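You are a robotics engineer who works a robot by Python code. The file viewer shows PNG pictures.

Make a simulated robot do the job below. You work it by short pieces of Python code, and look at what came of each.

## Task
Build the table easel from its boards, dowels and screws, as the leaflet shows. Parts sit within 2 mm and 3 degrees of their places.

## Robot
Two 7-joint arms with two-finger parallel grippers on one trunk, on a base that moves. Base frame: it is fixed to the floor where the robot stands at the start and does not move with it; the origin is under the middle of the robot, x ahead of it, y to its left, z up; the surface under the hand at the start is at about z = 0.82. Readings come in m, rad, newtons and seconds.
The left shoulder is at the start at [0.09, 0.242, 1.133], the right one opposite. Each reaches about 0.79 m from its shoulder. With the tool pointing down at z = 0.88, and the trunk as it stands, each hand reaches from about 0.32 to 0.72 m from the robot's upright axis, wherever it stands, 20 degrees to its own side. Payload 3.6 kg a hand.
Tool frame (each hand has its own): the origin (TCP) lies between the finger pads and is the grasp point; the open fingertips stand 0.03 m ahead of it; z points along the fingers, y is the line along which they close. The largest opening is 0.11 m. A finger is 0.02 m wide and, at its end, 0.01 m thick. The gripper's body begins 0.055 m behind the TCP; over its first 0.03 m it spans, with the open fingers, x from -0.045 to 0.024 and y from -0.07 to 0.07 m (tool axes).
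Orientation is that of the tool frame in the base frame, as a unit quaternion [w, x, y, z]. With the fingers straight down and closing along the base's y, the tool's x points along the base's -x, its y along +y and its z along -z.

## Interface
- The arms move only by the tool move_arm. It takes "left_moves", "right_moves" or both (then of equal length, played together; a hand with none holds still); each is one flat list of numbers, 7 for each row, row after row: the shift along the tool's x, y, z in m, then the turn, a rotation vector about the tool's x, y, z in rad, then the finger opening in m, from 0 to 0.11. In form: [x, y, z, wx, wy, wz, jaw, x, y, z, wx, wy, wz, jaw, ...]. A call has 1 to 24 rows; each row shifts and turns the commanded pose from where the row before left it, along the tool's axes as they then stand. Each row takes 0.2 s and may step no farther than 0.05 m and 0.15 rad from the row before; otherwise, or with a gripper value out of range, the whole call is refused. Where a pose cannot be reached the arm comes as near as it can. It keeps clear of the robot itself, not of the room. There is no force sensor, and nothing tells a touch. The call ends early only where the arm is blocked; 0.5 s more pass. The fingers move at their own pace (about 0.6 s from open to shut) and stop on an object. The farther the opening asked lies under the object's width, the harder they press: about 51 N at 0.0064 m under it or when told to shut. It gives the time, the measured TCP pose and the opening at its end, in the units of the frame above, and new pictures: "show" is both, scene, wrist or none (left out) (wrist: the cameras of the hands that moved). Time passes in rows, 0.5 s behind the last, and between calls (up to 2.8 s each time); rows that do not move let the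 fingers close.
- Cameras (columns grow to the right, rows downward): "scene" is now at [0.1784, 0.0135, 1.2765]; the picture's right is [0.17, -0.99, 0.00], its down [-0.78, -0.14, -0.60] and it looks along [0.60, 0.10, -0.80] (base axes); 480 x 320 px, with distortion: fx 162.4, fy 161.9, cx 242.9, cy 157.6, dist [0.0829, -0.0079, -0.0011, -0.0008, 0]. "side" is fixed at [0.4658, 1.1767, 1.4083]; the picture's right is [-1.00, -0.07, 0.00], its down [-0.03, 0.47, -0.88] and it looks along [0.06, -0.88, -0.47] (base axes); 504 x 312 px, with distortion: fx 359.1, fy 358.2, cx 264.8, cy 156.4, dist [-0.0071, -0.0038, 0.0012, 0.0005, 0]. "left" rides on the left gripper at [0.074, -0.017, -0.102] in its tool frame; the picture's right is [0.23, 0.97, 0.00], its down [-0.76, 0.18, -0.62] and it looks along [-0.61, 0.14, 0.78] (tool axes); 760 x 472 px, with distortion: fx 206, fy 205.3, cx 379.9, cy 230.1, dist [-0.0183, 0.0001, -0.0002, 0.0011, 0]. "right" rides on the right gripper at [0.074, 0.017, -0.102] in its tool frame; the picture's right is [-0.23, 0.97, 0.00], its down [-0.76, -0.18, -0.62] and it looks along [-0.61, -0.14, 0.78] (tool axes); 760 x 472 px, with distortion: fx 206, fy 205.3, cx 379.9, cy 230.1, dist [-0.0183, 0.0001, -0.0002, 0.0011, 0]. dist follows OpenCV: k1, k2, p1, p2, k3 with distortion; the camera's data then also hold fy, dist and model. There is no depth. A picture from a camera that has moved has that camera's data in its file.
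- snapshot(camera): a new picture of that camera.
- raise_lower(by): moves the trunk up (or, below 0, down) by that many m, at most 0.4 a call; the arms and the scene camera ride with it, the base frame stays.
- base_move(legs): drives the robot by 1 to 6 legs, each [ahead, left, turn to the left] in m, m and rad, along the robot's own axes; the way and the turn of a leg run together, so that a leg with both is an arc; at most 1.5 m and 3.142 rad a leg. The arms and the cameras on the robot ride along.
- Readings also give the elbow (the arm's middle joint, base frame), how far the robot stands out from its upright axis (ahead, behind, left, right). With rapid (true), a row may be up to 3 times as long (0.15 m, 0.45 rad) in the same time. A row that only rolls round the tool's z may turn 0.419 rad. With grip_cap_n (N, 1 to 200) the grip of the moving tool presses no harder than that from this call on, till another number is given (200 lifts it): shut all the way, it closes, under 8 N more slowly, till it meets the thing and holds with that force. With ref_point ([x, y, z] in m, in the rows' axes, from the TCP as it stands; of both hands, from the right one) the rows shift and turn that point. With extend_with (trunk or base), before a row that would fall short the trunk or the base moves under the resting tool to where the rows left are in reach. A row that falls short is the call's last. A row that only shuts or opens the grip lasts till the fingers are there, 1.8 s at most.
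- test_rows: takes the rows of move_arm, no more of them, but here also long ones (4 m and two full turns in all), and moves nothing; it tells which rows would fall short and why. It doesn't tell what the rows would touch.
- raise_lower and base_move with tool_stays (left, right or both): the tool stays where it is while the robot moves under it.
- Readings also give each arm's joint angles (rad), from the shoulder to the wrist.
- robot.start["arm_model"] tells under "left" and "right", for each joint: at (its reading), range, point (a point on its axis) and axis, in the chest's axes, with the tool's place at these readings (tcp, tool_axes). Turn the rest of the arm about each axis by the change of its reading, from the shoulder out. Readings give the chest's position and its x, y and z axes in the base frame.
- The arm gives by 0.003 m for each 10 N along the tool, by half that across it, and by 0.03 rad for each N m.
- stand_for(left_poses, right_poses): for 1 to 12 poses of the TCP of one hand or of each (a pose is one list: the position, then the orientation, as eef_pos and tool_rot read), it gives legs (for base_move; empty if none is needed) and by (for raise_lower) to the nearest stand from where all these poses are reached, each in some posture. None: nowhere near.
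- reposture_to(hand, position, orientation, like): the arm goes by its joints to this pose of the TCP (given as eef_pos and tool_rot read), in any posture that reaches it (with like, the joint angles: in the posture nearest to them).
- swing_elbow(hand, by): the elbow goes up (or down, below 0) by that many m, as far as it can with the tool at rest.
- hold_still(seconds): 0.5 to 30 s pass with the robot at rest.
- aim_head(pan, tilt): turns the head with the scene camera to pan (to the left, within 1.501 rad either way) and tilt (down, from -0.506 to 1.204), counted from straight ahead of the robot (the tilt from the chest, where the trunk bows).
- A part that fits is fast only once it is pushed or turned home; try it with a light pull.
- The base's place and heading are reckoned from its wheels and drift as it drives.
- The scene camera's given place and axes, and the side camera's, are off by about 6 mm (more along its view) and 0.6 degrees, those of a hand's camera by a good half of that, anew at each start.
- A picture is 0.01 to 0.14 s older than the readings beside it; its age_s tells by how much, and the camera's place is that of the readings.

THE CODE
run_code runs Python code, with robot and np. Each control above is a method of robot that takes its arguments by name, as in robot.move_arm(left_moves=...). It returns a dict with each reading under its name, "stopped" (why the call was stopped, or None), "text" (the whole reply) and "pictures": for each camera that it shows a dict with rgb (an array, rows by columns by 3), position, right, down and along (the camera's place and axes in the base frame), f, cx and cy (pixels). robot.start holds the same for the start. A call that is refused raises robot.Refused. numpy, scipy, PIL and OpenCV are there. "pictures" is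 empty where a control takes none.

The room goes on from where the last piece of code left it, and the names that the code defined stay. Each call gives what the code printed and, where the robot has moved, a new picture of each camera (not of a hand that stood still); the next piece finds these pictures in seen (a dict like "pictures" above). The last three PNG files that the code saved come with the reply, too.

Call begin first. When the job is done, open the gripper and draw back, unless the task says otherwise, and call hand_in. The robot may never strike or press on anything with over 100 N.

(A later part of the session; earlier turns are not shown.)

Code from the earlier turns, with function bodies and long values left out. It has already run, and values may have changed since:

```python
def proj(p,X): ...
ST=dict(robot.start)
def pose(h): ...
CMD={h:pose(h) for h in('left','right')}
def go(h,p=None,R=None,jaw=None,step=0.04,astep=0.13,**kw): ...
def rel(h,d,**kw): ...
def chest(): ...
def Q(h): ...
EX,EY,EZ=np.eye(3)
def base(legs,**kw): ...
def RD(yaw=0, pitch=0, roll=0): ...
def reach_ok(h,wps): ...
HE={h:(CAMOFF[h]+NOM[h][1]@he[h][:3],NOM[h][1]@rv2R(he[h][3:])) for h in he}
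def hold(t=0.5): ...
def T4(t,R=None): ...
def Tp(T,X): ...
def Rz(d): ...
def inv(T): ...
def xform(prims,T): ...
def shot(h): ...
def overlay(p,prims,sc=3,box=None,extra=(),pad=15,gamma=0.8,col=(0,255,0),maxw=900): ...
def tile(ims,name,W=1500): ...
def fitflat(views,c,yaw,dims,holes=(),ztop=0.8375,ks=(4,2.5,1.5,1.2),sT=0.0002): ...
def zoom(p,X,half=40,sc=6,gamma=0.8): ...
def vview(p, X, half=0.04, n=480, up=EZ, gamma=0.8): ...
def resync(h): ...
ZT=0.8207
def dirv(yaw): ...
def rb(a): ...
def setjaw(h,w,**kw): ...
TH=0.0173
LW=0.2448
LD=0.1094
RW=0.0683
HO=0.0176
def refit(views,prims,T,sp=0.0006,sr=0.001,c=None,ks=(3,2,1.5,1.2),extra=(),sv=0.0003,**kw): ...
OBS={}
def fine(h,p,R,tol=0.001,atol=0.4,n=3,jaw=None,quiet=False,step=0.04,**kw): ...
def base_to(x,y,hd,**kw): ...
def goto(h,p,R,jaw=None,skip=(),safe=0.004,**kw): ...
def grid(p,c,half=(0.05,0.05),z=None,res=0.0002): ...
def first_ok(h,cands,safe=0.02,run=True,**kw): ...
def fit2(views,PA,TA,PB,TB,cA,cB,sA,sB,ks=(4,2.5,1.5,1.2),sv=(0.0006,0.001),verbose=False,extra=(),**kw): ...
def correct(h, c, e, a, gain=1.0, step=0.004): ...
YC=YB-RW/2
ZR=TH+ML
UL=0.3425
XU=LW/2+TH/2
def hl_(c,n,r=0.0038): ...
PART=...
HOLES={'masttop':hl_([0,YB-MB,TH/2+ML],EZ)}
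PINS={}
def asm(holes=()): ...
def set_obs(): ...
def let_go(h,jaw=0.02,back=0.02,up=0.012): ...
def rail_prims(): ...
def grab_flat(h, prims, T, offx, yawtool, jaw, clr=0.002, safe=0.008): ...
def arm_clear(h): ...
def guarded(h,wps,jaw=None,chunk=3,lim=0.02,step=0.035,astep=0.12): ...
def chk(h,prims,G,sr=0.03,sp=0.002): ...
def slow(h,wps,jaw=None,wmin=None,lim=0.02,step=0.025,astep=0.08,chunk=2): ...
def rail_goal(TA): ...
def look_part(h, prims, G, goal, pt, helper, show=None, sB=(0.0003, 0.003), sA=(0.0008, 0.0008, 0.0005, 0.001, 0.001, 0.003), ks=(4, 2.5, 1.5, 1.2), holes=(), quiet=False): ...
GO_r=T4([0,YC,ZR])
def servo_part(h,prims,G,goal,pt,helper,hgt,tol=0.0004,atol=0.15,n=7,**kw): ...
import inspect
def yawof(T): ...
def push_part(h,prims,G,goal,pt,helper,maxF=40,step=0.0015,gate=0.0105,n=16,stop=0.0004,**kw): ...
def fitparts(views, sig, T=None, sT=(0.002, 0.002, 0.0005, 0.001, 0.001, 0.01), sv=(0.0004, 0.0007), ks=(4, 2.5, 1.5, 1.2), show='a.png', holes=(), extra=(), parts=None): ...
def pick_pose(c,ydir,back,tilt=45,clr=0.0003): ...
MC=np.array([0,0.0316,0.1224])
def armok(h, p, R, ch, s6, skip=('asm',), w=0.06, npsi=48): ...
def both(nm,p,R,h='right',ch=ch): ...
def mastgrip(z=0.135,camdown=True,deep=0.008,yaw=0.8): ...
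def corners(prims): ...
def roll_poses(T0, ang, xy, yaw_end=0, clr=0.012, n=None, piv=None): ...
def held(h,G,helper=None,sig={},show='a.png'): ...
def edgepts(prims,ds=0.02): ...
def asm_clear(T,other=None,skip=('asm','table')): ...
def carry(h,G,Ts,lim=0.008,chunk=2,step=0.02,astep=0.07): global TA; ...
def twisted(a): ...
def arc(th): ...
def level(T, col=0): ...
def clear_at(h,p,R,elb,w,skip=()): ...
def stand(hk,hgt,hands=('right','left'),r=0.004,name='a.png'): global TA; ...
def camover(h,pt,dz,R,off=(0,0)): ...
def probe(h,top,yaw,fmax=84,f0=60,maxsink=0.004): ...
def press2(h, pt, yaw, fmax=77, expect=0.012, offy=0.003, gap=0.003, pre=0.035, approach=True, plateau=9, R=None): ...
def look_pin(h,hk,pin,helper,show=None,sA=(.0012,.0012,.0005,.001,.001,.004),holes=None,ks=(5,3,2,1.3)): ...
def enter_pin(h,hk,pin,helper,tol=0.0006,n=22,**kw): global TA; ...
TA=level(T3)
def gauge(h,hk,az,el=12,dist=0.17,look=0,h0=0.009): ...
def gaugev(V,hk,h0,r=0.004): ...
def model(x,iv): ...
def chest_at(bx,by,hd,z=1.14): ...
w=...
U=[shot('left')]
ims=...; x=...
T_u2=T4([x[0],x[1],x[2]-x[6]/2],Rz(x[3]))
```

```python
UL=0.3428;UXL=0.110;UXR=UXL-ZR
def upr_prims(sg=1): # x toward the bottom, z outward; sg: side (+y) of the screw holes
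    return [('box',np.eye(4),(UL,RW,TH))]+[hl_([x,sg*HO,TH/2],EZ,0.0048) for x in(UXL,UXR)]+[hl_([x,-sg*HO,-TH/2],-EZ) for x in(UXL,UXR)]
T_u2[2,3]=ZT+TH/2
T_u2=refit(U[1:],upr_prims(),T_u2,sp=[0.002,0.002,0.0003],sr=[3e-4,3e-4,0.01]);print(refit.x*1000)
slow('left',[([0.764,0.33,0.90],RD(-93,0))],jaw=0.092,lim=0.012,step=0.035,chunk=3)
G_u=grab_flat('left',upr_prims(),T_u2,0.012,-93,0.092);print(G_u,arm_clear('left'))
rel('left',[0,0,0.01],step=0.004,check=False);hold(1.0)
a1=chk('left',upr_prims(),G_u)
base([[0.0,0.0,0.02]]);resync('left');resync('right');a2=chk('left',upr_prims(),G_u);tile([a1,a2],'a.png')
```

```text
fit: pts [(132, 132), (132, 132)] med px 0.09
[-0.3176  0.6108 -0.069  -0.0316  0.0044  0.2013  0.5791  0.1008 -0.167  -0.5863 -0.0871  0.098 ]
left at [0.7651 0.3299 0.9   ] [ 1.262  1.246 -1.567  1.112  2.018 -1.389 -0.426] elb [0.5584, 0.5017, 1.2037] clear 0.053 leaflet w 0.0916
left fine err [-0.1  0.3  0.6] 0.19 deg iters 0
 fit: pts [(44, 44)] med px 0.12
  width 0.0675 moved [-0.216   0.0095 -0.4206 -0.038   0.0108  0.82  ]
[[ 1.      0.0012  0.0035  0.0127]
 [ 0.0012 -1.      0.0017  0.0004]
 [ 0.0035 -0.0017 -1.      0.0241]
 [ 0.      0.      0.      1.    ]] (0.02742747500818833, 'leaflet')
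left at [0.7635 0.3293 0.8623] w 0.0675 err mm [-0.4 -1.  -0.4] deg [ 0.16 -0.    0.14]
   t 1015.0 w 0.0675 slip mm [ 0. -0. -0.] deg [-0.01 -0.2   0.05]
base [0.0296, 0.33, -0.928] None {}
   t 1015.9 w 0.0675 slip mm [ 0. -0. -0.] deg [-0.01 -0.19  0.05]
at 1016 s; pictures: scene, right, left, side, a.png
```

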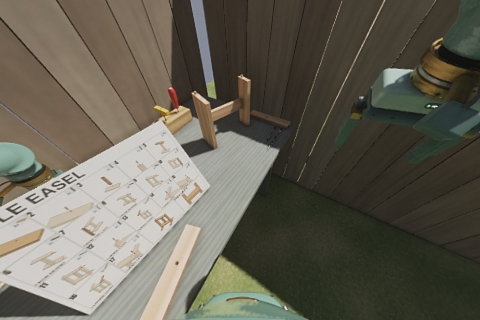

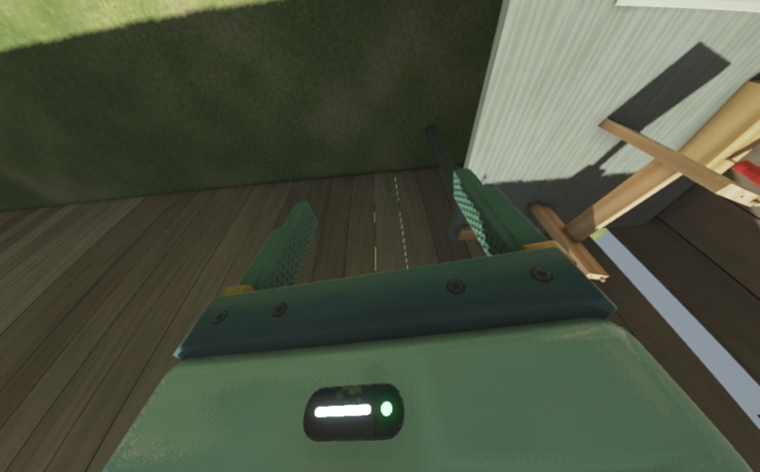

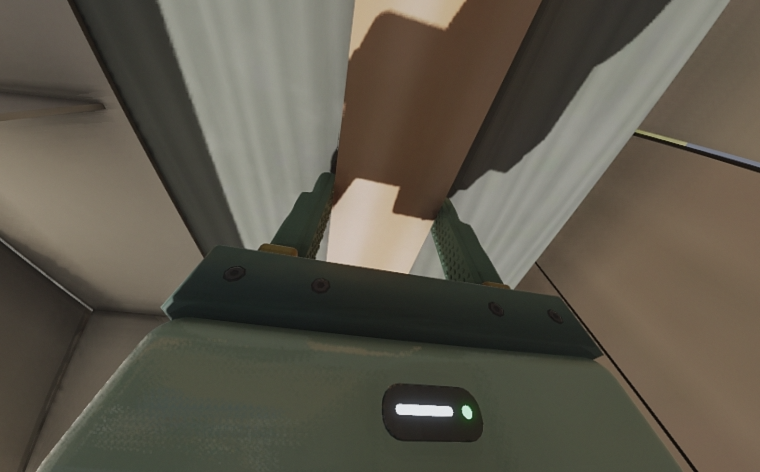

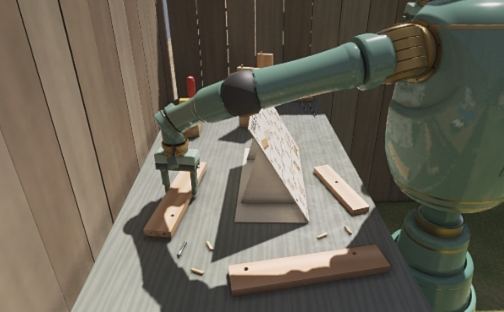

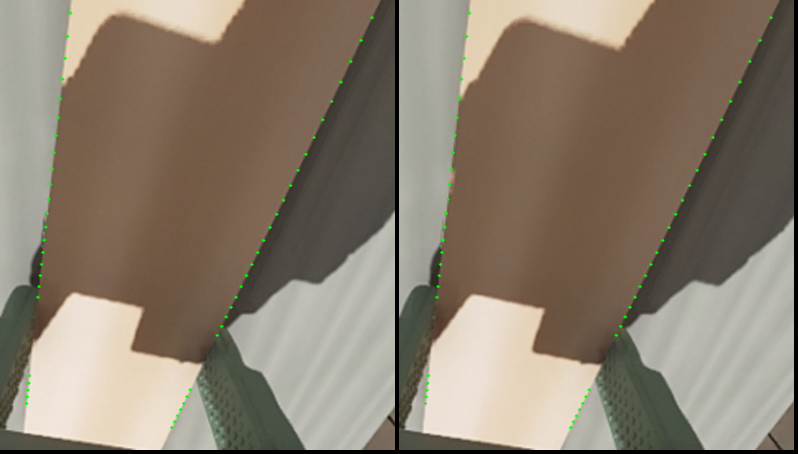

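```python
slow('left',[([0.76,0.33,1.0],RD(-93,0)),([0.74,0.33,1.18],RD(-93,0)),([0.60,0.20,1.18],RD(-113,0))],lim=0.012,step=0.03,chunk=3)
a1=chk('left',upr_prims(),G_u);print(ST['stands out'],ST['left_elbow'])
base_to(0.035,-0.16,-53.2);print(pose('left')[0],pose('right')[0],ST['stands out'])
base_to(0.035,-0.16,-35,tool_stays='left');print(pose('left')[0],pose('right')[0],Q('left'))
a2=chk('left',upr_prims(),G_u)
```

```text
left at [0.6014 0.2004 1.1796] [ 1.82   1.143 -1.403  1.74   2.578 -2.374  0.468] elb [0.5642, 0.4746, 1.2827] clear 0.131 leaflet w 0.0675
   t 1023.0 w 0.0675 slip mm [-0.   0.   0.1] deg [ 0.02 -0.3   0.01]
[0.508, 0.323, 0.582, 0.551] [0.5642, 0.4746, 1.2827]
base [0.0374, -0.1749, -0.942] None {}
[ 0.6087 -0.3169  1.1799] [ 0.0565 -0.5987  1.201 ] [0.509, 0.32, 0.581, 0.552]
base [0.0384, -0.1589, -0.594] None {}
[ 0.6119 -0.3077  1.1789] [ 0.1956 -0.5518  1.2005] [ 1.775  0.52  -1.37   1.276  2.447 -2.334  0.258]
   t 1032.3 w 0.0675 slip mm [ 0.  -0.  -0.2] deg [-0.05 -0.46  0.05]
at 1032 s; pictures: scene, right, left, side
```

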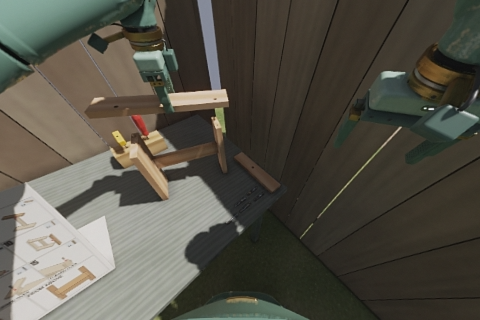

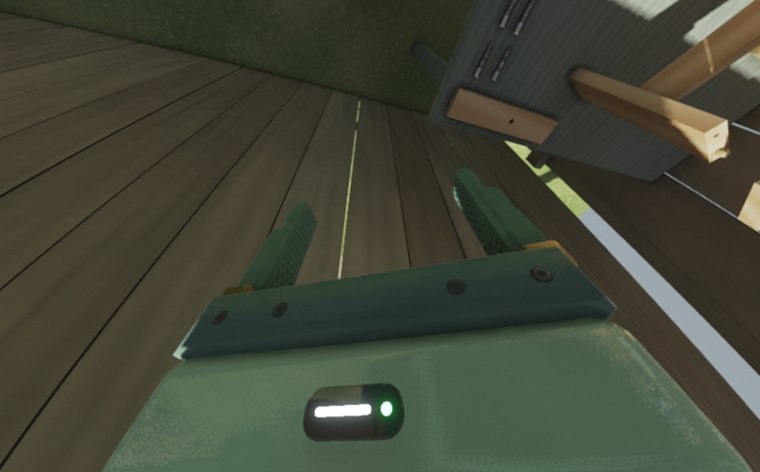

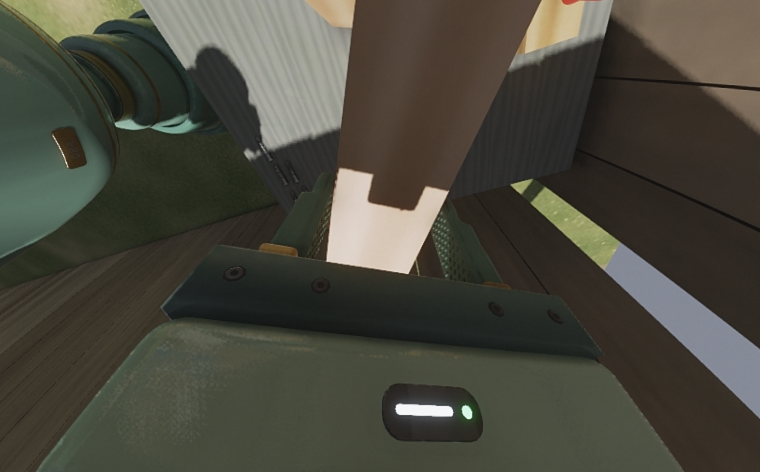

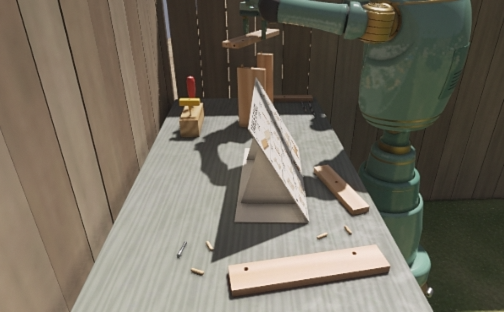

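```python
OBS['part']=[m for m in xform(upr_prims(),T4(*pose('left'))@G_u) if m[0]=='box']
cands=[]
for az_,pit in((25,88),(35,88),(25,78),(45,85)):
    R=RD(az_,pit);cam=np.array([0.605,-0.31,1.04])-dirv(az_)*0.255;p=cam-R@HE['right'][0];cands.append([([0.33,-0.50,1.16],RD(10,45)),(p,R)])
w=first_ok('right',cands,safe=0.012,run=False);slow('right',w,jaw=0.0,lim=0.012,step=0.04,astep=0.12,chunk=4)
vr=shot('right');vl=shot('left');Tb=T4(*vl['T'])@G_u
TA2,Tb2=fit2([vl,vr],asm(),TA,upr_prims(),Tb,Tp(TA,MC),Tb[:3,3],[.005,.005,.0005,.001,.001,.015],[.0005]*3+[.002,.002,.002],ks=(8,5,3,1.5,1.2));print(fit2.x*1000)
tile([overlay(p,pr,maxw=900,gamma=0.6) for p,pr in zip([vl,vr],fit2.pr)]+[zoom(vr,Tp(Tb2,[x,-HO,-TH/2]),20,10,0.5) for x in(UXL,UXR)],'a.png')
```

```text
ok, clearance 0.029
right at [ 0.4705 -0.3896  1.1077] [ 0.887  0.489 -1.117  1.937 -2.878  0.374 -2.674] elb [0.0528, -0.6122, 1.0628] clear 0.154 fenceR w 0.0
[-5.892  -3.7227 -0.7443 -0.181   0.3264 -7.2306  0.342   0.7667 -0.1117 -0.0333 -0.3823  0.0939 -0.8601  0.1612  0.1831 -0.1406  0.2232  0.7393]
at 1039 s; pictures: scene, right, side, a.png
```

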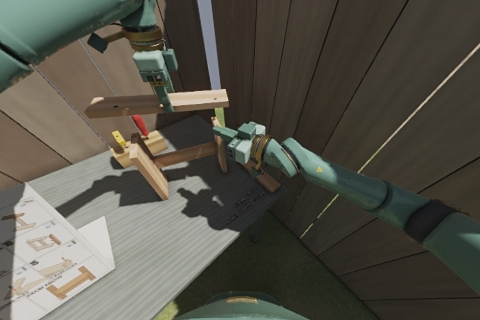

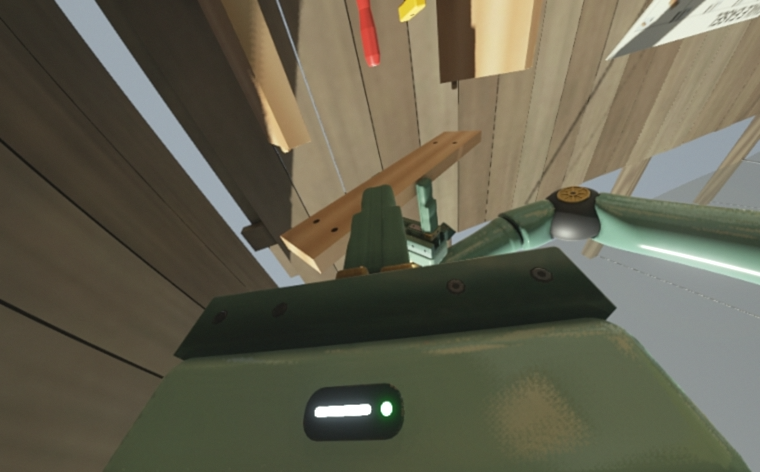

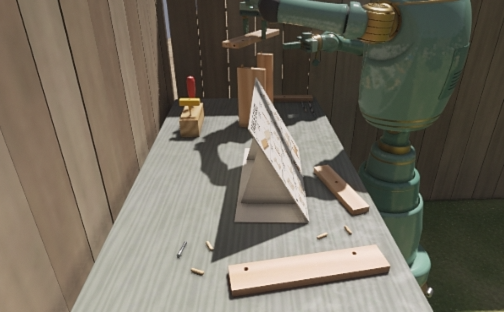

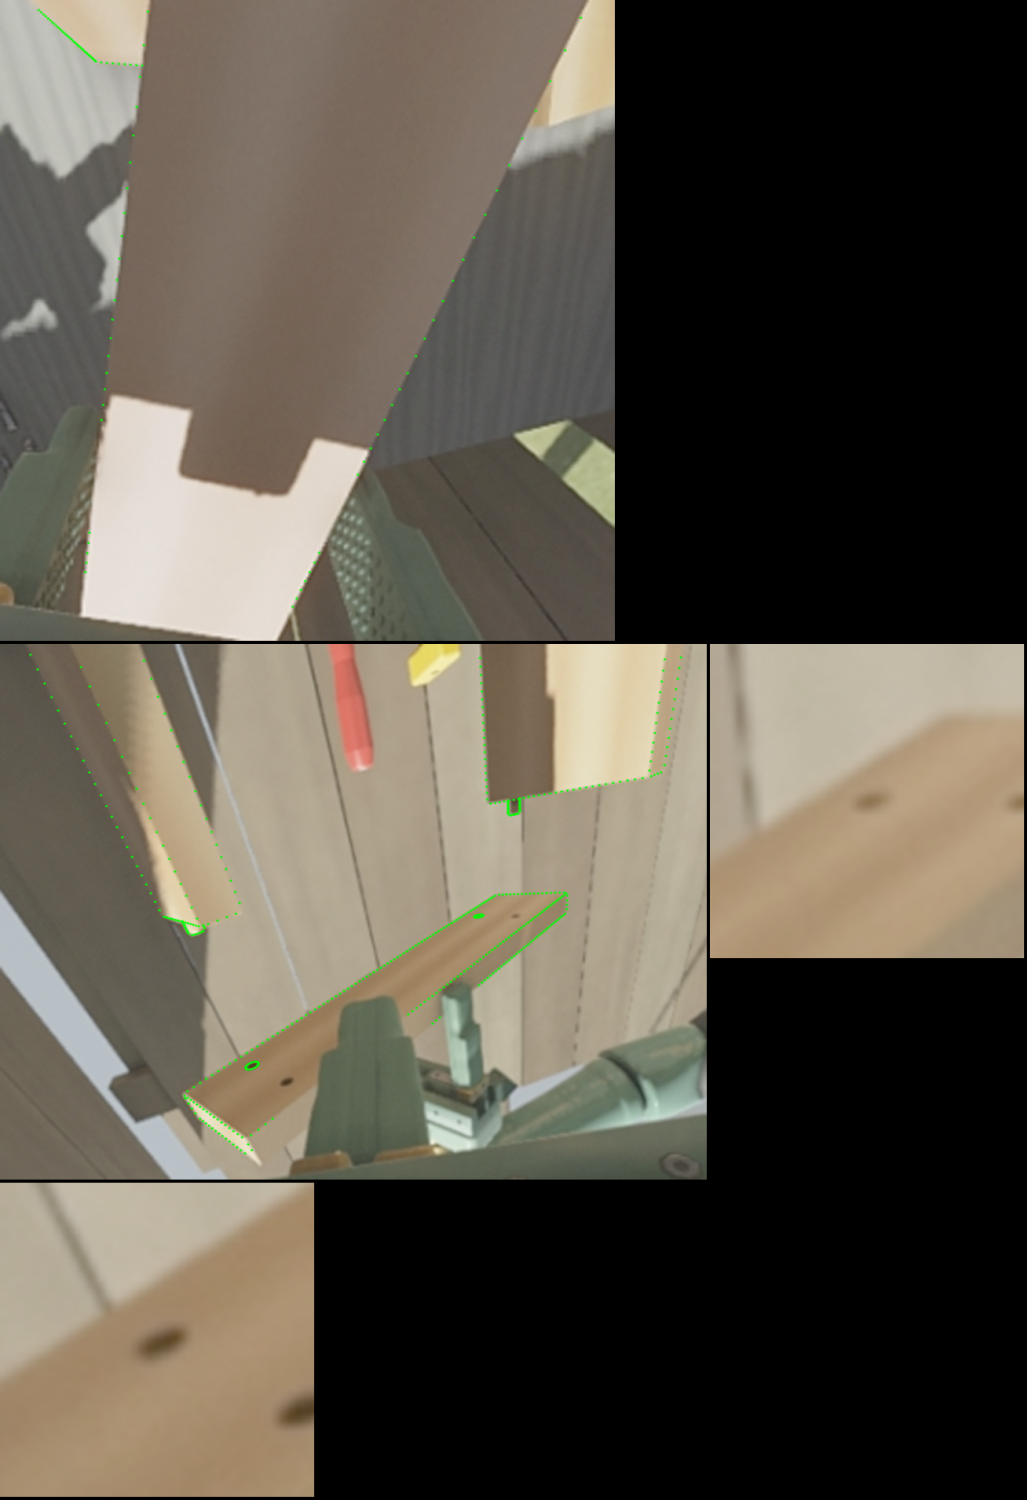

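```python
def upr_prims(sg=1):
    return [('box',np.eye(4),(UL,RW,TH))]+[hl_([x,sg*HO,TH/2],EZ,0.0048) for x in(UXL,UXR)]+[hl_([x,-sg*HO,-TH/2],-EZ) for x in(UXL,UXR)]+[hl_([x,sg*HO,-TH/2],-EZ,0.0036) for x in(UXL,UXR)]
TA=level(TA2);G_u=inv(T4(*vl['T']))@Tb2
PART['ledge']=PART['ledge'][:1]+[PINS.pop('Lledge')];PART['rail']=PART['rail'][:1]+[PINS.pop('Lrail')];set_obs();OBS.pop('part')
GO_uL=T4([-XU,YC,UXL],np.column_stack([-EZ,-EY,-EX]))
Tt=T4([0,0,0.028])@TA@GO_uL@inv(G_u);print(Tt[:3,3])
fine('left',Tt[:3,3]+[0,0,0.02],Tt[:3,:3],skip=('asm',),n=1);fine('left',Tt[:3,3],Tt[:3,:3],skip=('asm',),step=0.01,n=2)
OBS['part']=[m for m in xform(upr_prims(),T4(*pose('left'))@G_u) if m[0]=='box']
VV=[shot('left'),shot('right')]
R=RD(55,75);p=np.array([0.43,-0.58,1.075])-R@HE['right'][0]
w=first_ok('right',[[([0.43,-0.45,1.13],RD(40,80)),(p,R)]],safe=0.01,run=False);slow('right',w,jaw=0.0,lim=0.012,step=0.04,astep=0.12,chunk=4);VV.append(shot('right'))
T3=fitparts(VV,{'ledge':[.0003]*3+[.002,.002,.008],'rail':[.0005]*3+[.002,.002,.008]},sT=(.002,.002,.0003,.0005,.0005,.006),extra=OBS['part'],holes=['pLrail','pLledge'])
```

```text
[ 0.6028 -0.3005  1.1263]
left fine err [-1.1 -0.6 -0.8] 0.31 deg iters 0
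left fine err [ 0.8 -0.4  1.3] 0.52 deg iters 1
ok, clearance 0.027
right at [ 0.5064 -0.4956  1.1184] [ 1.862  0.358 -2.283  1.19  -2.344 -1.025 -1.723] elb [0.1427, -0.6326, 1.2953] clear 0.091 fenceR w 0.0
 fit: pts [(16, 16), (155, 172), (278, 283)] med px 0.19
  frame [ 0.3  1.8 -0.2] [-0.02  0.01  0.28] sd [0.4 0.4 0.2]
   ledge [ 0.56 -0.11 -0.08] [-0.   -0.05 -0.28] sd [0.21 0.22 0.27] [0.1 0.1 0.1]
   rail [-0.3   0.05  0.09] [-0.   -0.06 -0.99] sd [0.23 0.38 0.36] [0.1  0.1  0.12]
at 1044 s; pictures: scene, right, left, side, a.png
```

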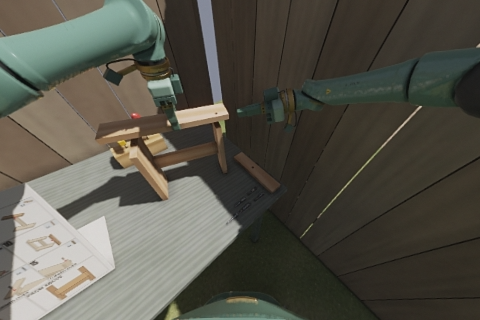

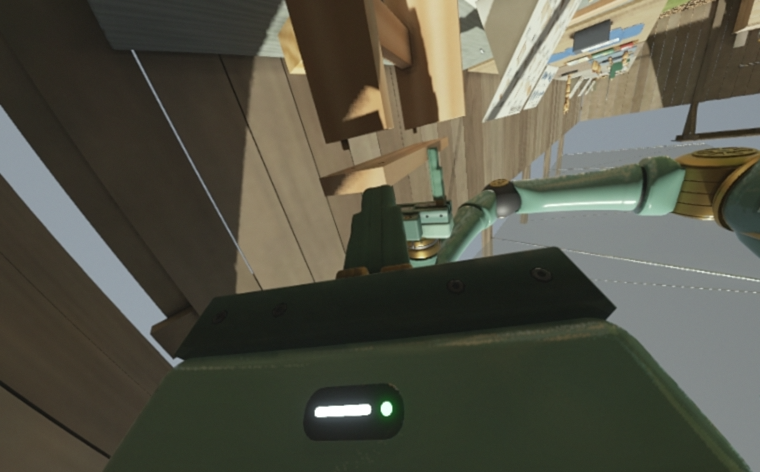

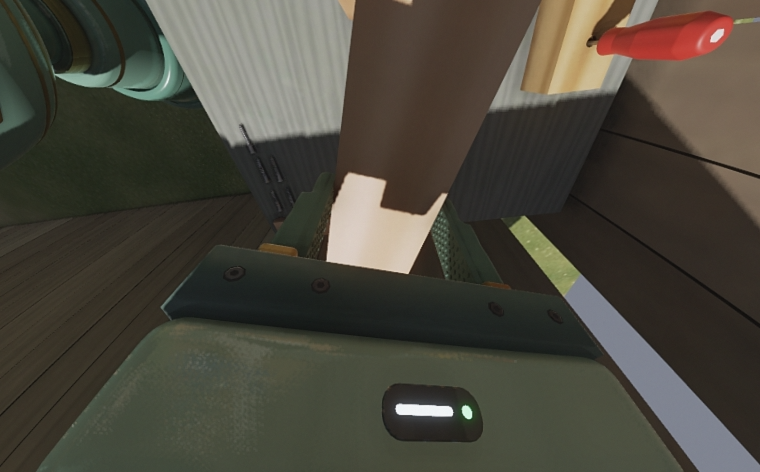

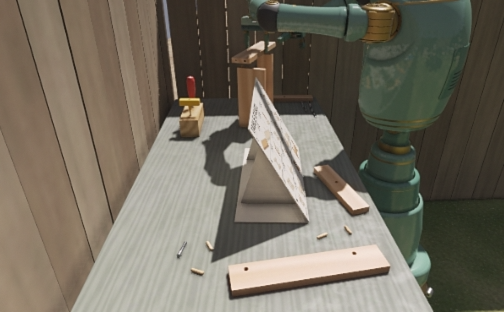

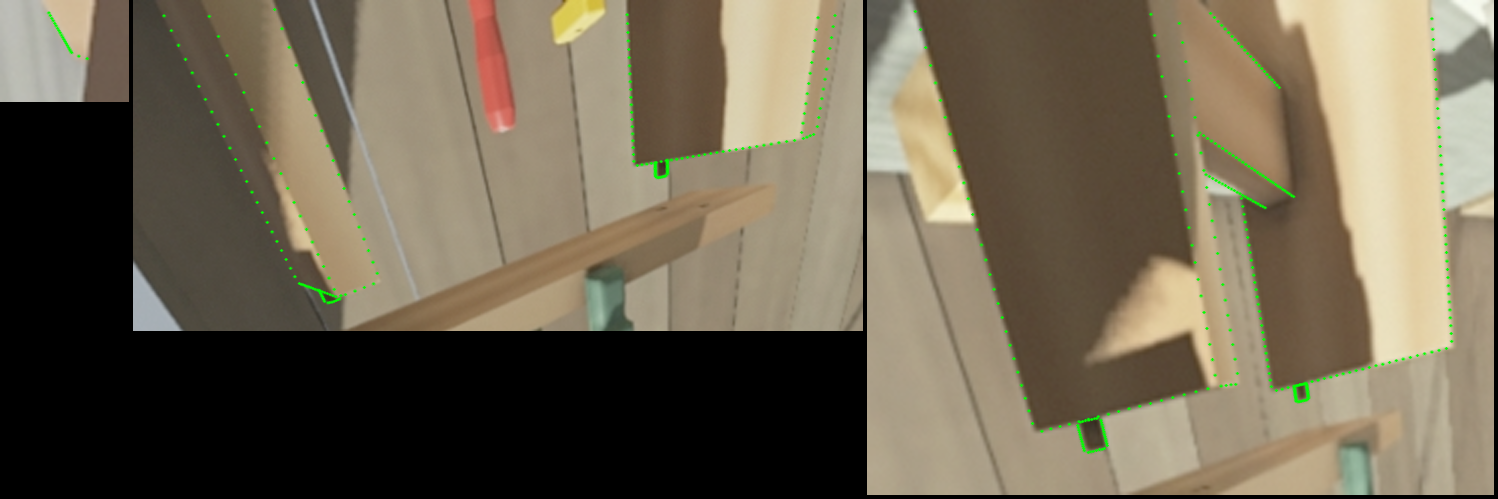

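```python
TA=T3;PART.update(fitparts.parts);set_obs();OBS.pop('part')
def tips(keys=('ledge','rail'),i=-1): return [PART[k][i][2] for k in keys]
print(tips(),np.linalg.norm(tips()[0]-tips()[1]))
def look2(h,prims,G,pts,tp,helper,show='a.png',sA=(.0006,.0006,.0004,.001,.001,.003),sB=(.0003,.002),ks=(3,2,1.3)):
    views=[shot(h)]+([shot(helper)] if helper else []);Tt=T4(*views[0]['T']);Tb=Tt@G;c=Tp(TA,np.mean(tp,0))
    TA2,Tb2=fit2(views,asm(),TA,prims,Tb,c,Tt[:3,3],sA,[sB[0]]*3+[sB[1]]*3,ks=ks)
    E=np.array([Tp(TA2,t)-Tp(Tb2,p) for t,p in zip(tp,pts)]);look2.TA=TA2;look2.Tb=Tb2;look2.views=views;look2.lag=Tt[:3,3]-CMD[h][0];look2.G=inv(Tt)@Tb2
    if show:
        v=views[-1];tile([overlay(v,fit2.pr[-1],maxw=700,gamma=0.6)]+[overlay(v,fit2.pr[-1],sc=9,box=tuple(int(a) for a in np.r_[np.clip(proj(v,Tp(TA2,t))-20,0,None),proj(v,Tp(TA2,t))+20]),gamma=0.5) for t in tp],show)
    return E
def corr2(h,E,pts,gain,dz,tilt=True):
    P=np.array([Tp(look2.Tb,p) for p in pts]);u=P[0]-P[1];L=np.linalg.norm(u);u/=L;w=np.cross(u,E[0]-E[1])/L
    n=look2.Tb[:3,2]*np.sign(look2.Tb[2,2]);w=w+u*(np.cross(n,EZ)@u)
    a=np.degrees(w);a=np.where(np.abs(a)>0.08,a,0)*gain
    if not tilt: a[:2]=0
    e=E.mean(0)*gain;e[2]=dz;return correct(h,P.mean(0),e,a)
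UP=[np.array([x,-HO,-TH/2]) for x in(UXL,UXR)]
for i in range(7):
    E=look2('left',upr_prims(),G_u,UP,tips(),'right');print((E*1000).round(1).tolist(),(fit2.x[:12]*1000).round(1))
    if i>1 and np.abs(E[:,:2]).max()<0.0005:break
    corr2('left',E,UP,0.9 if i<1 else 0.6,min(0,E[:,2].max()+0.002)*(0.7 if i==0 else 1))
```

```text
[array([-0.1314,  0.0387, -0.0002]), array([-0.1321,  0.0405,  0.2448])] 0.24496578021981966
[[0.1, 2.0, -20.6], [3.2, 1.1, -18.5]] [-0.2 -1.   0.4 -0.6  0.9  0.7 -0.   0.1 -0.2 -1.9 -0.9 -0.6]
[[-1.3, -1.4, -8.9], [-0.6, -1.8, -8.1]] [ 0.7 -1.   0.4  0.2  0.5 -0.3 -0.   0.  -0.2 -1.3 -0.7 -0.4]
[[0.6, -0.7, -1.0], [1.3, -1.0, -2.9]] [-0.  -1.   0.5 -0.1  1.   0.7 -0.  -0.  -0.2 -2.2 -0.6 -0.3]
[[0.1, 1.0, -2.8], [1.0, 0.6, -1.6]] [ 1.1 -0.9 -0.   0.2  0.4  0.3 -0.   0.1 -0.  -2.2  1.  -0.9]
[[1.5, 0.4, -2.9], [0.3, 0.5, -3.1]] [-0.1 -1.   0.3 -0.2  0.9  0.6  0.  -0.1 -0.1 -2.1  0.  -0. ]
[[-0.2, -0.6, -0.8], [-1.5, -0.5, -0.9]] [ 0.6 -1.  -0.1 -0.1  0.5  0.4 -0.   0.  -0.  -2.6  0.4 -0.5]
[[-0.7, 0.9, -0.7], [0.2, 0.6, -1.1]] [ 0.6 -1.1  0.  -0.   0.6  0.5  0.   0.1 -0.  -2.1  1.2 -0.7]
at 1048 s; pictures: scene, left, side, a.png
```

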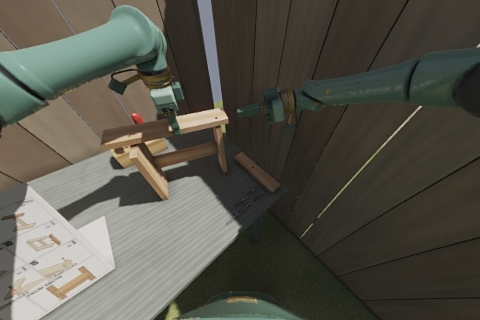

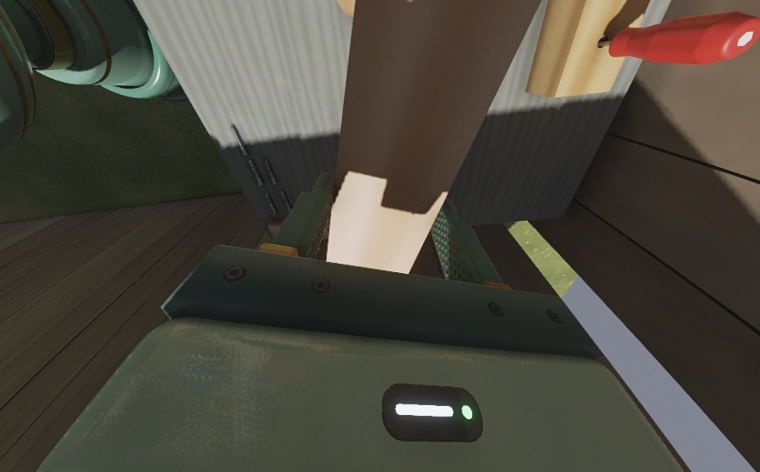

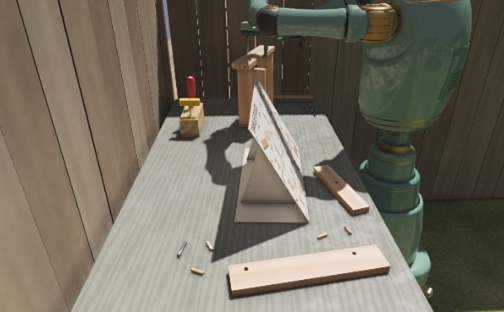

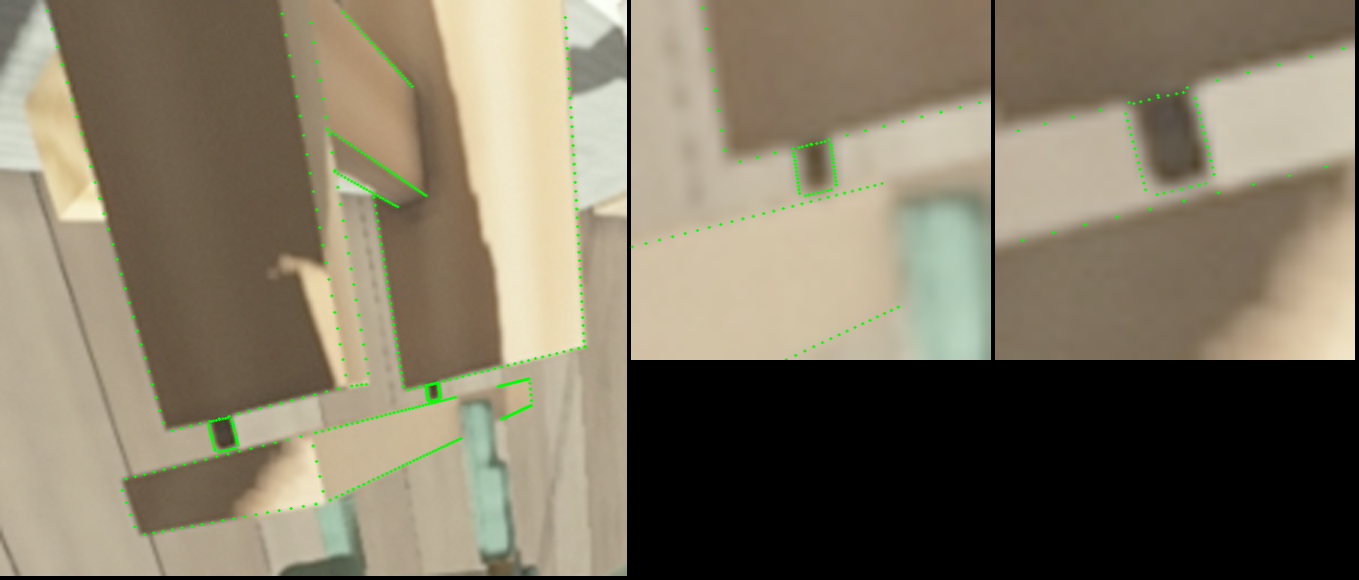

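```python
def enter2(h,prims,G,pts,tp,helper,n=16,tol=0.001,goal=0.0012,**kw):
    push=0
    for i in range(n):
        E=look2(h,prims,G,pts,tp,helper,**kw);dep=E[:,2];L=np.linalg.norm(E[:,:2],axis=1).max();print('  ',(E*1000).round(1).tolist(),'lag',(look2.lag*1000).round(1))
        if dep.min()>goal: return True
        if dep.max()>goal and push<0.006: push+=0.001;corr2(h,E,pts,0.4,-0.001,tilt=False)
        elif dep.max()>-0.0008:
            if L<tol*1.4 and push<0.004: push+=0.001;corr2(h,E,pts,0.35,-0.001,tilt=False)
            else: corr2(h,E,pts,0.4,push+0.0012);push=0
        elif L<tol: corr2(h,E,pts,0.4,max(dep.max(),-0.002)-0.0003)
        else: corr2(h,E,pts,0.5,min(0,dep.max()+0.0015))
    return False
ok=enter2('left',upr_prims(),G_u,UP,tips(),'right');print(ok)
```

```text
[[-0.6, -0.4, -0.5], [-0.0, -0.7, -0.6]] lag [1.4 1.1 0.6]
   [[-0.5, -0.2, 0.6], [0.2, -0.5, 0.3]] lag [ 1.6  0.9 -0.1]
   [[0.1, 0.5, 1.0], [0.8, 0.2, 0.9]] lag [0.5 0.2 1.4]
   [[1.1, 0.3, 1.5], [-0.0, 0.3, 1.5]] lag [0.2 0.1 2.2]
True
at 1050 s; pictures: scene, side, a.png
```

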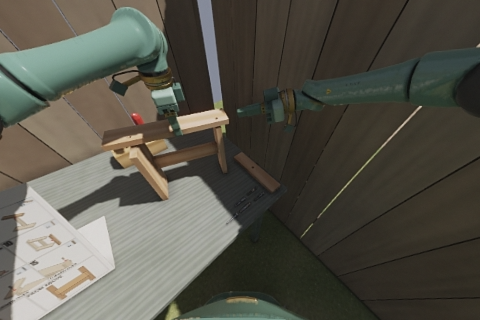

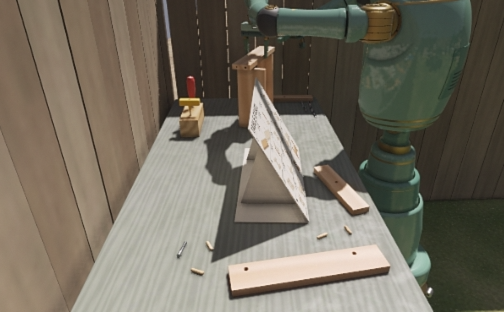

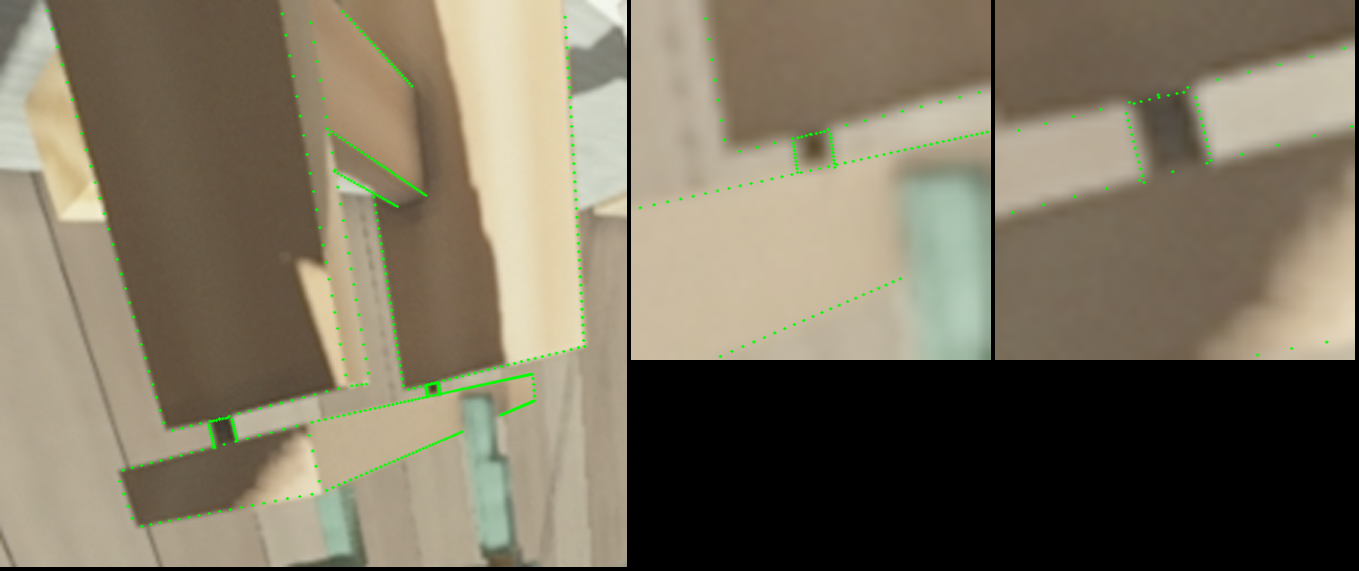

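```python
def push2(h,prims,G,pts,tp,helper,maxF=40,step=0.0015,goal=0.009,z0=0.0,**kw):
    for i in range(20):
        r=rel(h,[0,0,-step],quiet=True,check=False)
        if r['bad']: break
        E=look2(h,prims,G,pts,tp,helper,sA=(.001,.001,.0004,.003,.003,.005),sB=(.0005,.005),**kw);F=(look2.lag[2]-z0)*3333;print('  ',(E*1000).round(1).tolist(),round(F),(fit2.x[:12]*1000).round(1))
        if F>maxF or E[:,2].min()>goal or (F>22 and E[:,2].min()<0.002):break
    return E,F
E,F=push2('left',upr_prims(),G_u,UP,tips(),'right',maxF=36)
```

```text
[[0.8, 0.8, 3.0], [1.2, 0.5, 2.6]] 3 [ 0.4 -1.5 -0.3 -0.9  1.1  0.5 -0.  -0.1  0.1 -3.6  2.5 -0.6]
   [[0.6, 1.0, 3.4], [1.1, 0.7, 2.9]] 7 [ 0.1 -1.3 -0.4 -0.8  0.6 -0.6 -0.  -0.2  0.2 -4.3  2.9 -0.4]
   [[0.4, 0.8, 3.7], [0.8, 0.5, 3.3]] 11 [ 0.8 -1.4 -0.2 -0.6 -0.3 -1.2  0.  -0.   0.1 -3.5  3.4 -0.9]
   [[0.2, 0.9, 4.1], [0.7, 0.6, 3.6]] 15 [ 0.9 -1.2 -0.3  0.1  1.   0.5  0.   0.   0.  -2.8  2.3 -1.2]
   [[0.7, 0.4, 4.5], [1.3, 0.1, 4.0]] 21 [ 0.4 -0.9  0.1  0.3  1.4  1.  -0.  -0.2 -0.2 -2.6 -0.9 -0.2]
   [[0.8, 0.7, 4.4], [1.6, 0.3, 4.1]] 25 [ 0.5 -0.9  0.   0.1  1.4  1.3 -0.  -0.1 -0.1 -2.6 -0.5 -0.4]
   [[0.3, 1.1, 4.9], [1.0, 0.8, 4.6]] 28 [ 1.  -0.6 -0.   0.2  0.1 -0.5 -0.  -0.2 -0.  -3.4  0.5 -0. ]
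   [[0.5, 1.0, 5.3], [1.3, 0.6, 5.4]] 30 [ 0.7 -0.4 -0.3 -0.9  0.6  0.3 -0.  -0.2 -0.  -2.1  1.2 -0.1]
   [[0.2, 0.8, 6.0], [1.0, 0.5, 5.8]] 34 [ 0.2 -0.6 -0.2  0.2 -0.4 -0.5 -0.  -0.2  0.  -1.9  1.5 -0.1]
   [[0.2, 0.3, 6.7], [0.8, 0.0, 6.1]] 39 [-0.  -1.8  0.3  0.3 -0.1 -2.3 -0.  -0.  -0.2 -3.7 -2.  -0.3]
at 1054 s; pictures: scene, left, side, a.png
```

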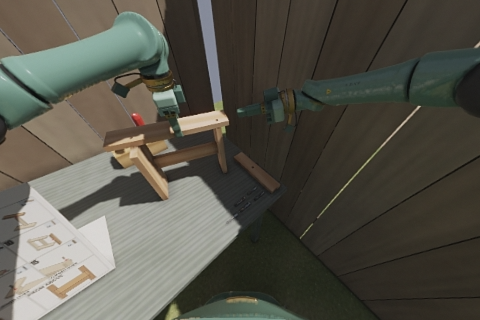

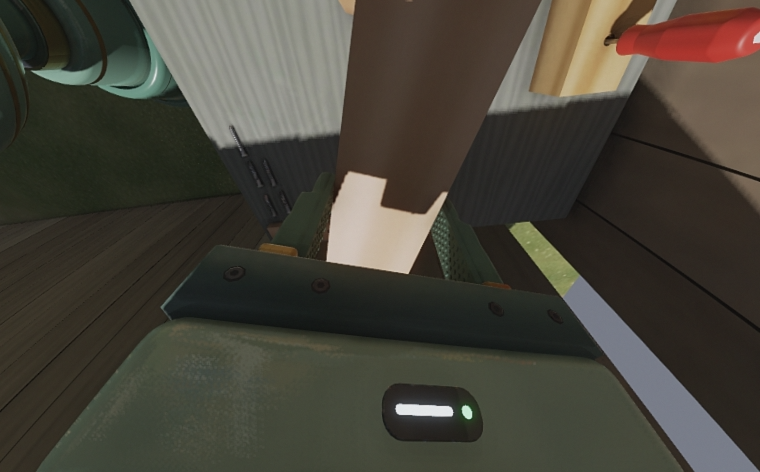

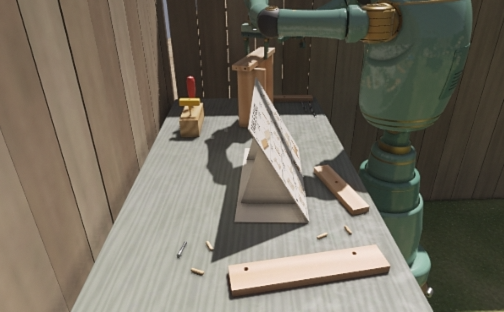

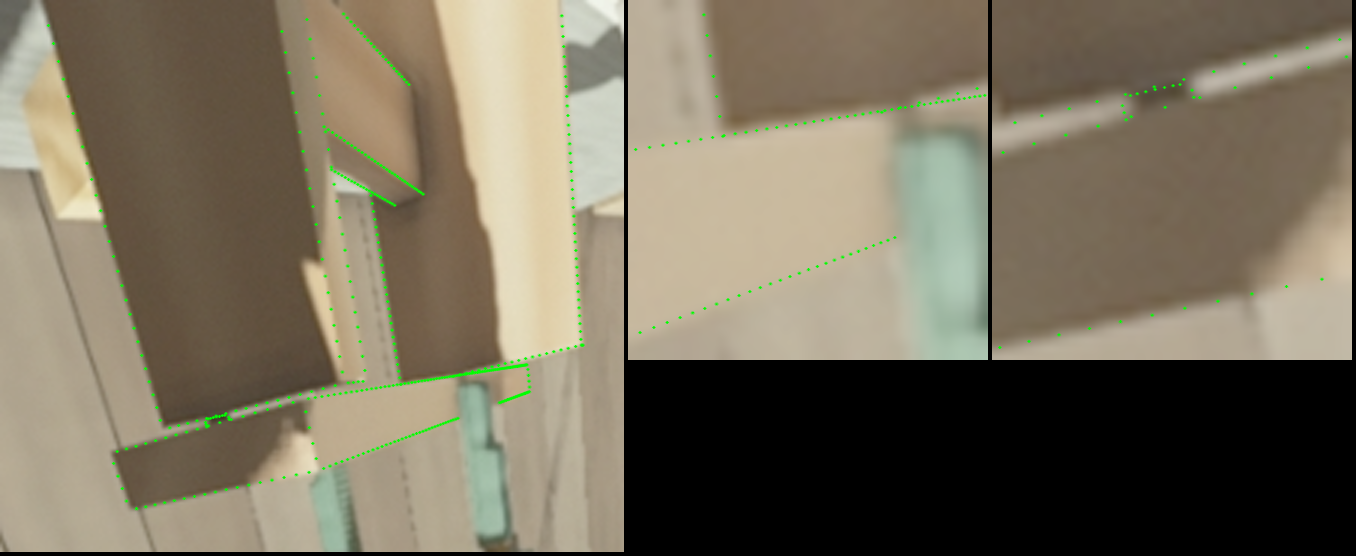

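```python
rel('left',[0,0,F/3333],quiet=True,check=False,step=0.006);setjaw('left',0.074);setjaw('left',0.09);rel('left',[0,0,0.045],step=0.015,quiet=True,check=False)
TA=look2.TA;PART['uL']=[('box',GO_uL.copy(),(UL,RW,TH))]
for k in('ledge','rail'): PART[k]=PART[k][:1]
set_obs()
pt=Tp(TA,[-LW/2-TH-0.003,YC+0.012,0.005]);sk,F=press2('left',pt,-100,fmax=62,expect=0.003,offy=0,plateau=14,pre=0.025)
pt=Tp(TA,[-LW/2-TH-0.003,YC+0.012,ZR-0.03]);print(reach_ok('left',[(pt+[0,0,0.055],None),(pt+[0,0,0.005],None)])[1][:200])
```

```text
press plateau [(-1.2, 2), (-0.4, 3), (-0.3, 13), (1.1, 18), (2.0, 25), (2.5, 34), (3.0, 42), (3.2, 46), (3.5, 49)]
every row is in reach
at 1067 s; pictures: scene, left, side
```

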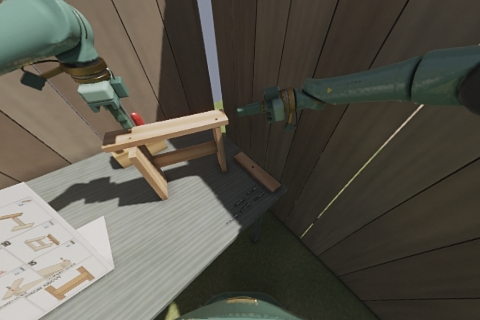

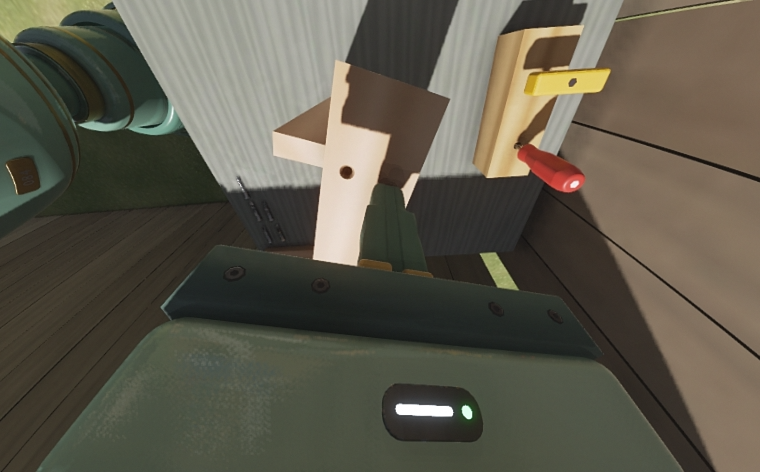

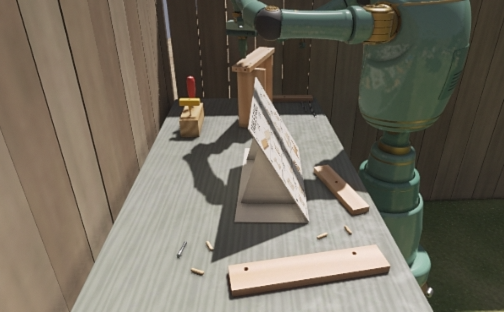

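```python
go('right',CMD['right'][0]-dirv(55)*0.03+[0,0,-0.005],quiet=True)
sk,F=press2('left',pt,-100,fmax=62,expect=0.003,offy=0,plateau=24,pre=0.02)
pt=Tp(TA,[-LW/2-TH,YC+0.008,0.005]);sk,F=press2('left',pt,-100,fmax=62,expect=0.0005,offy=0,plateau=60,pre=0.02)
rel('left',[0,0,0.03],quiet=True)
PART['rail']=[('box',GO_r.copy(),(LW,RW,TH))];PART['ledge']=[('box',np.eye(4),(LW,LD,TH))]
HOLES.clear();HOLES.update(sLledge=hl_([-LW/2-TH,YC-HO,0],-EX,0.0048),sLrail=hl_([-LW/2-TH,YC-HO,ZR],-EX,0.0048))
V=[shot('left'),shot('right')]
T3=fitparts(V,{'ledge':[.0003]*3+[.002,.002,.008],'rail':[.0005]*3+[.002,.002,.008],'uL':[.001]*3+[.004,.004,.008],'mast':[.0003]*3+[.002,.002,.02]},T=level(TA),sT=(.002,.002,.0003,.0005,.0005,.006),holes=[])
```

```text
near {'asm': (0.017, 'hand', [0.63, -0.22, 1.13])}
  press fmax [(-0.8, -2), (0.5, -2), (1.3, 6), (1.8, 14), (2.9, 20), (3.2, 29), (3.9, 37), (4.0, 41), (3.9, 46), (4.0, 50), (4.0, 54), (4.0, 58), (4.2, 62), (4.2, 66)]
  near {'asm': (0.015, 'hand', [0.6, -0.36, 1.13])}
  press plateau [(-0.5, -5), (0.9, -5), (0.5, 6), (0.5, 16), (0.7, 25), (1.2, 34), (1.3, 43), (0.6, 50), (0.4, 55)]
 fit: pts [(127, 127), (393, 401)] med px 0.14
  frame [ 2.   1.5 -0.3] [-0.   -0.    0.73] sd [0.4 0.4 0.3]
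   ledge [ 0.05  0.12 -0.09] [-0.    0.05  0.01] sd [0.25 0.26 0.27] [0.11 0.09 0.1 ]
   rail [ 0.    0.37 -0.09] [-0.05 -0.01 -0.02] sd [0.5  0.39 0.41] [0.11 0.11 0.16]
   uL [ 0.71 -0.8   0.93] [ 0.11 -0.09  0.2 ] sd [0.28 0.33 0.35] [0.12 0.06 0.2 ]
   mast [ 0.17 -0.14  0.  ] [-0.05 -0.04 -0.46] sd [0.26 0.26 0.3 ] [0.1  0.1  0.35]
at 1088 s; pictures: scene, right, left, side, a.png
```

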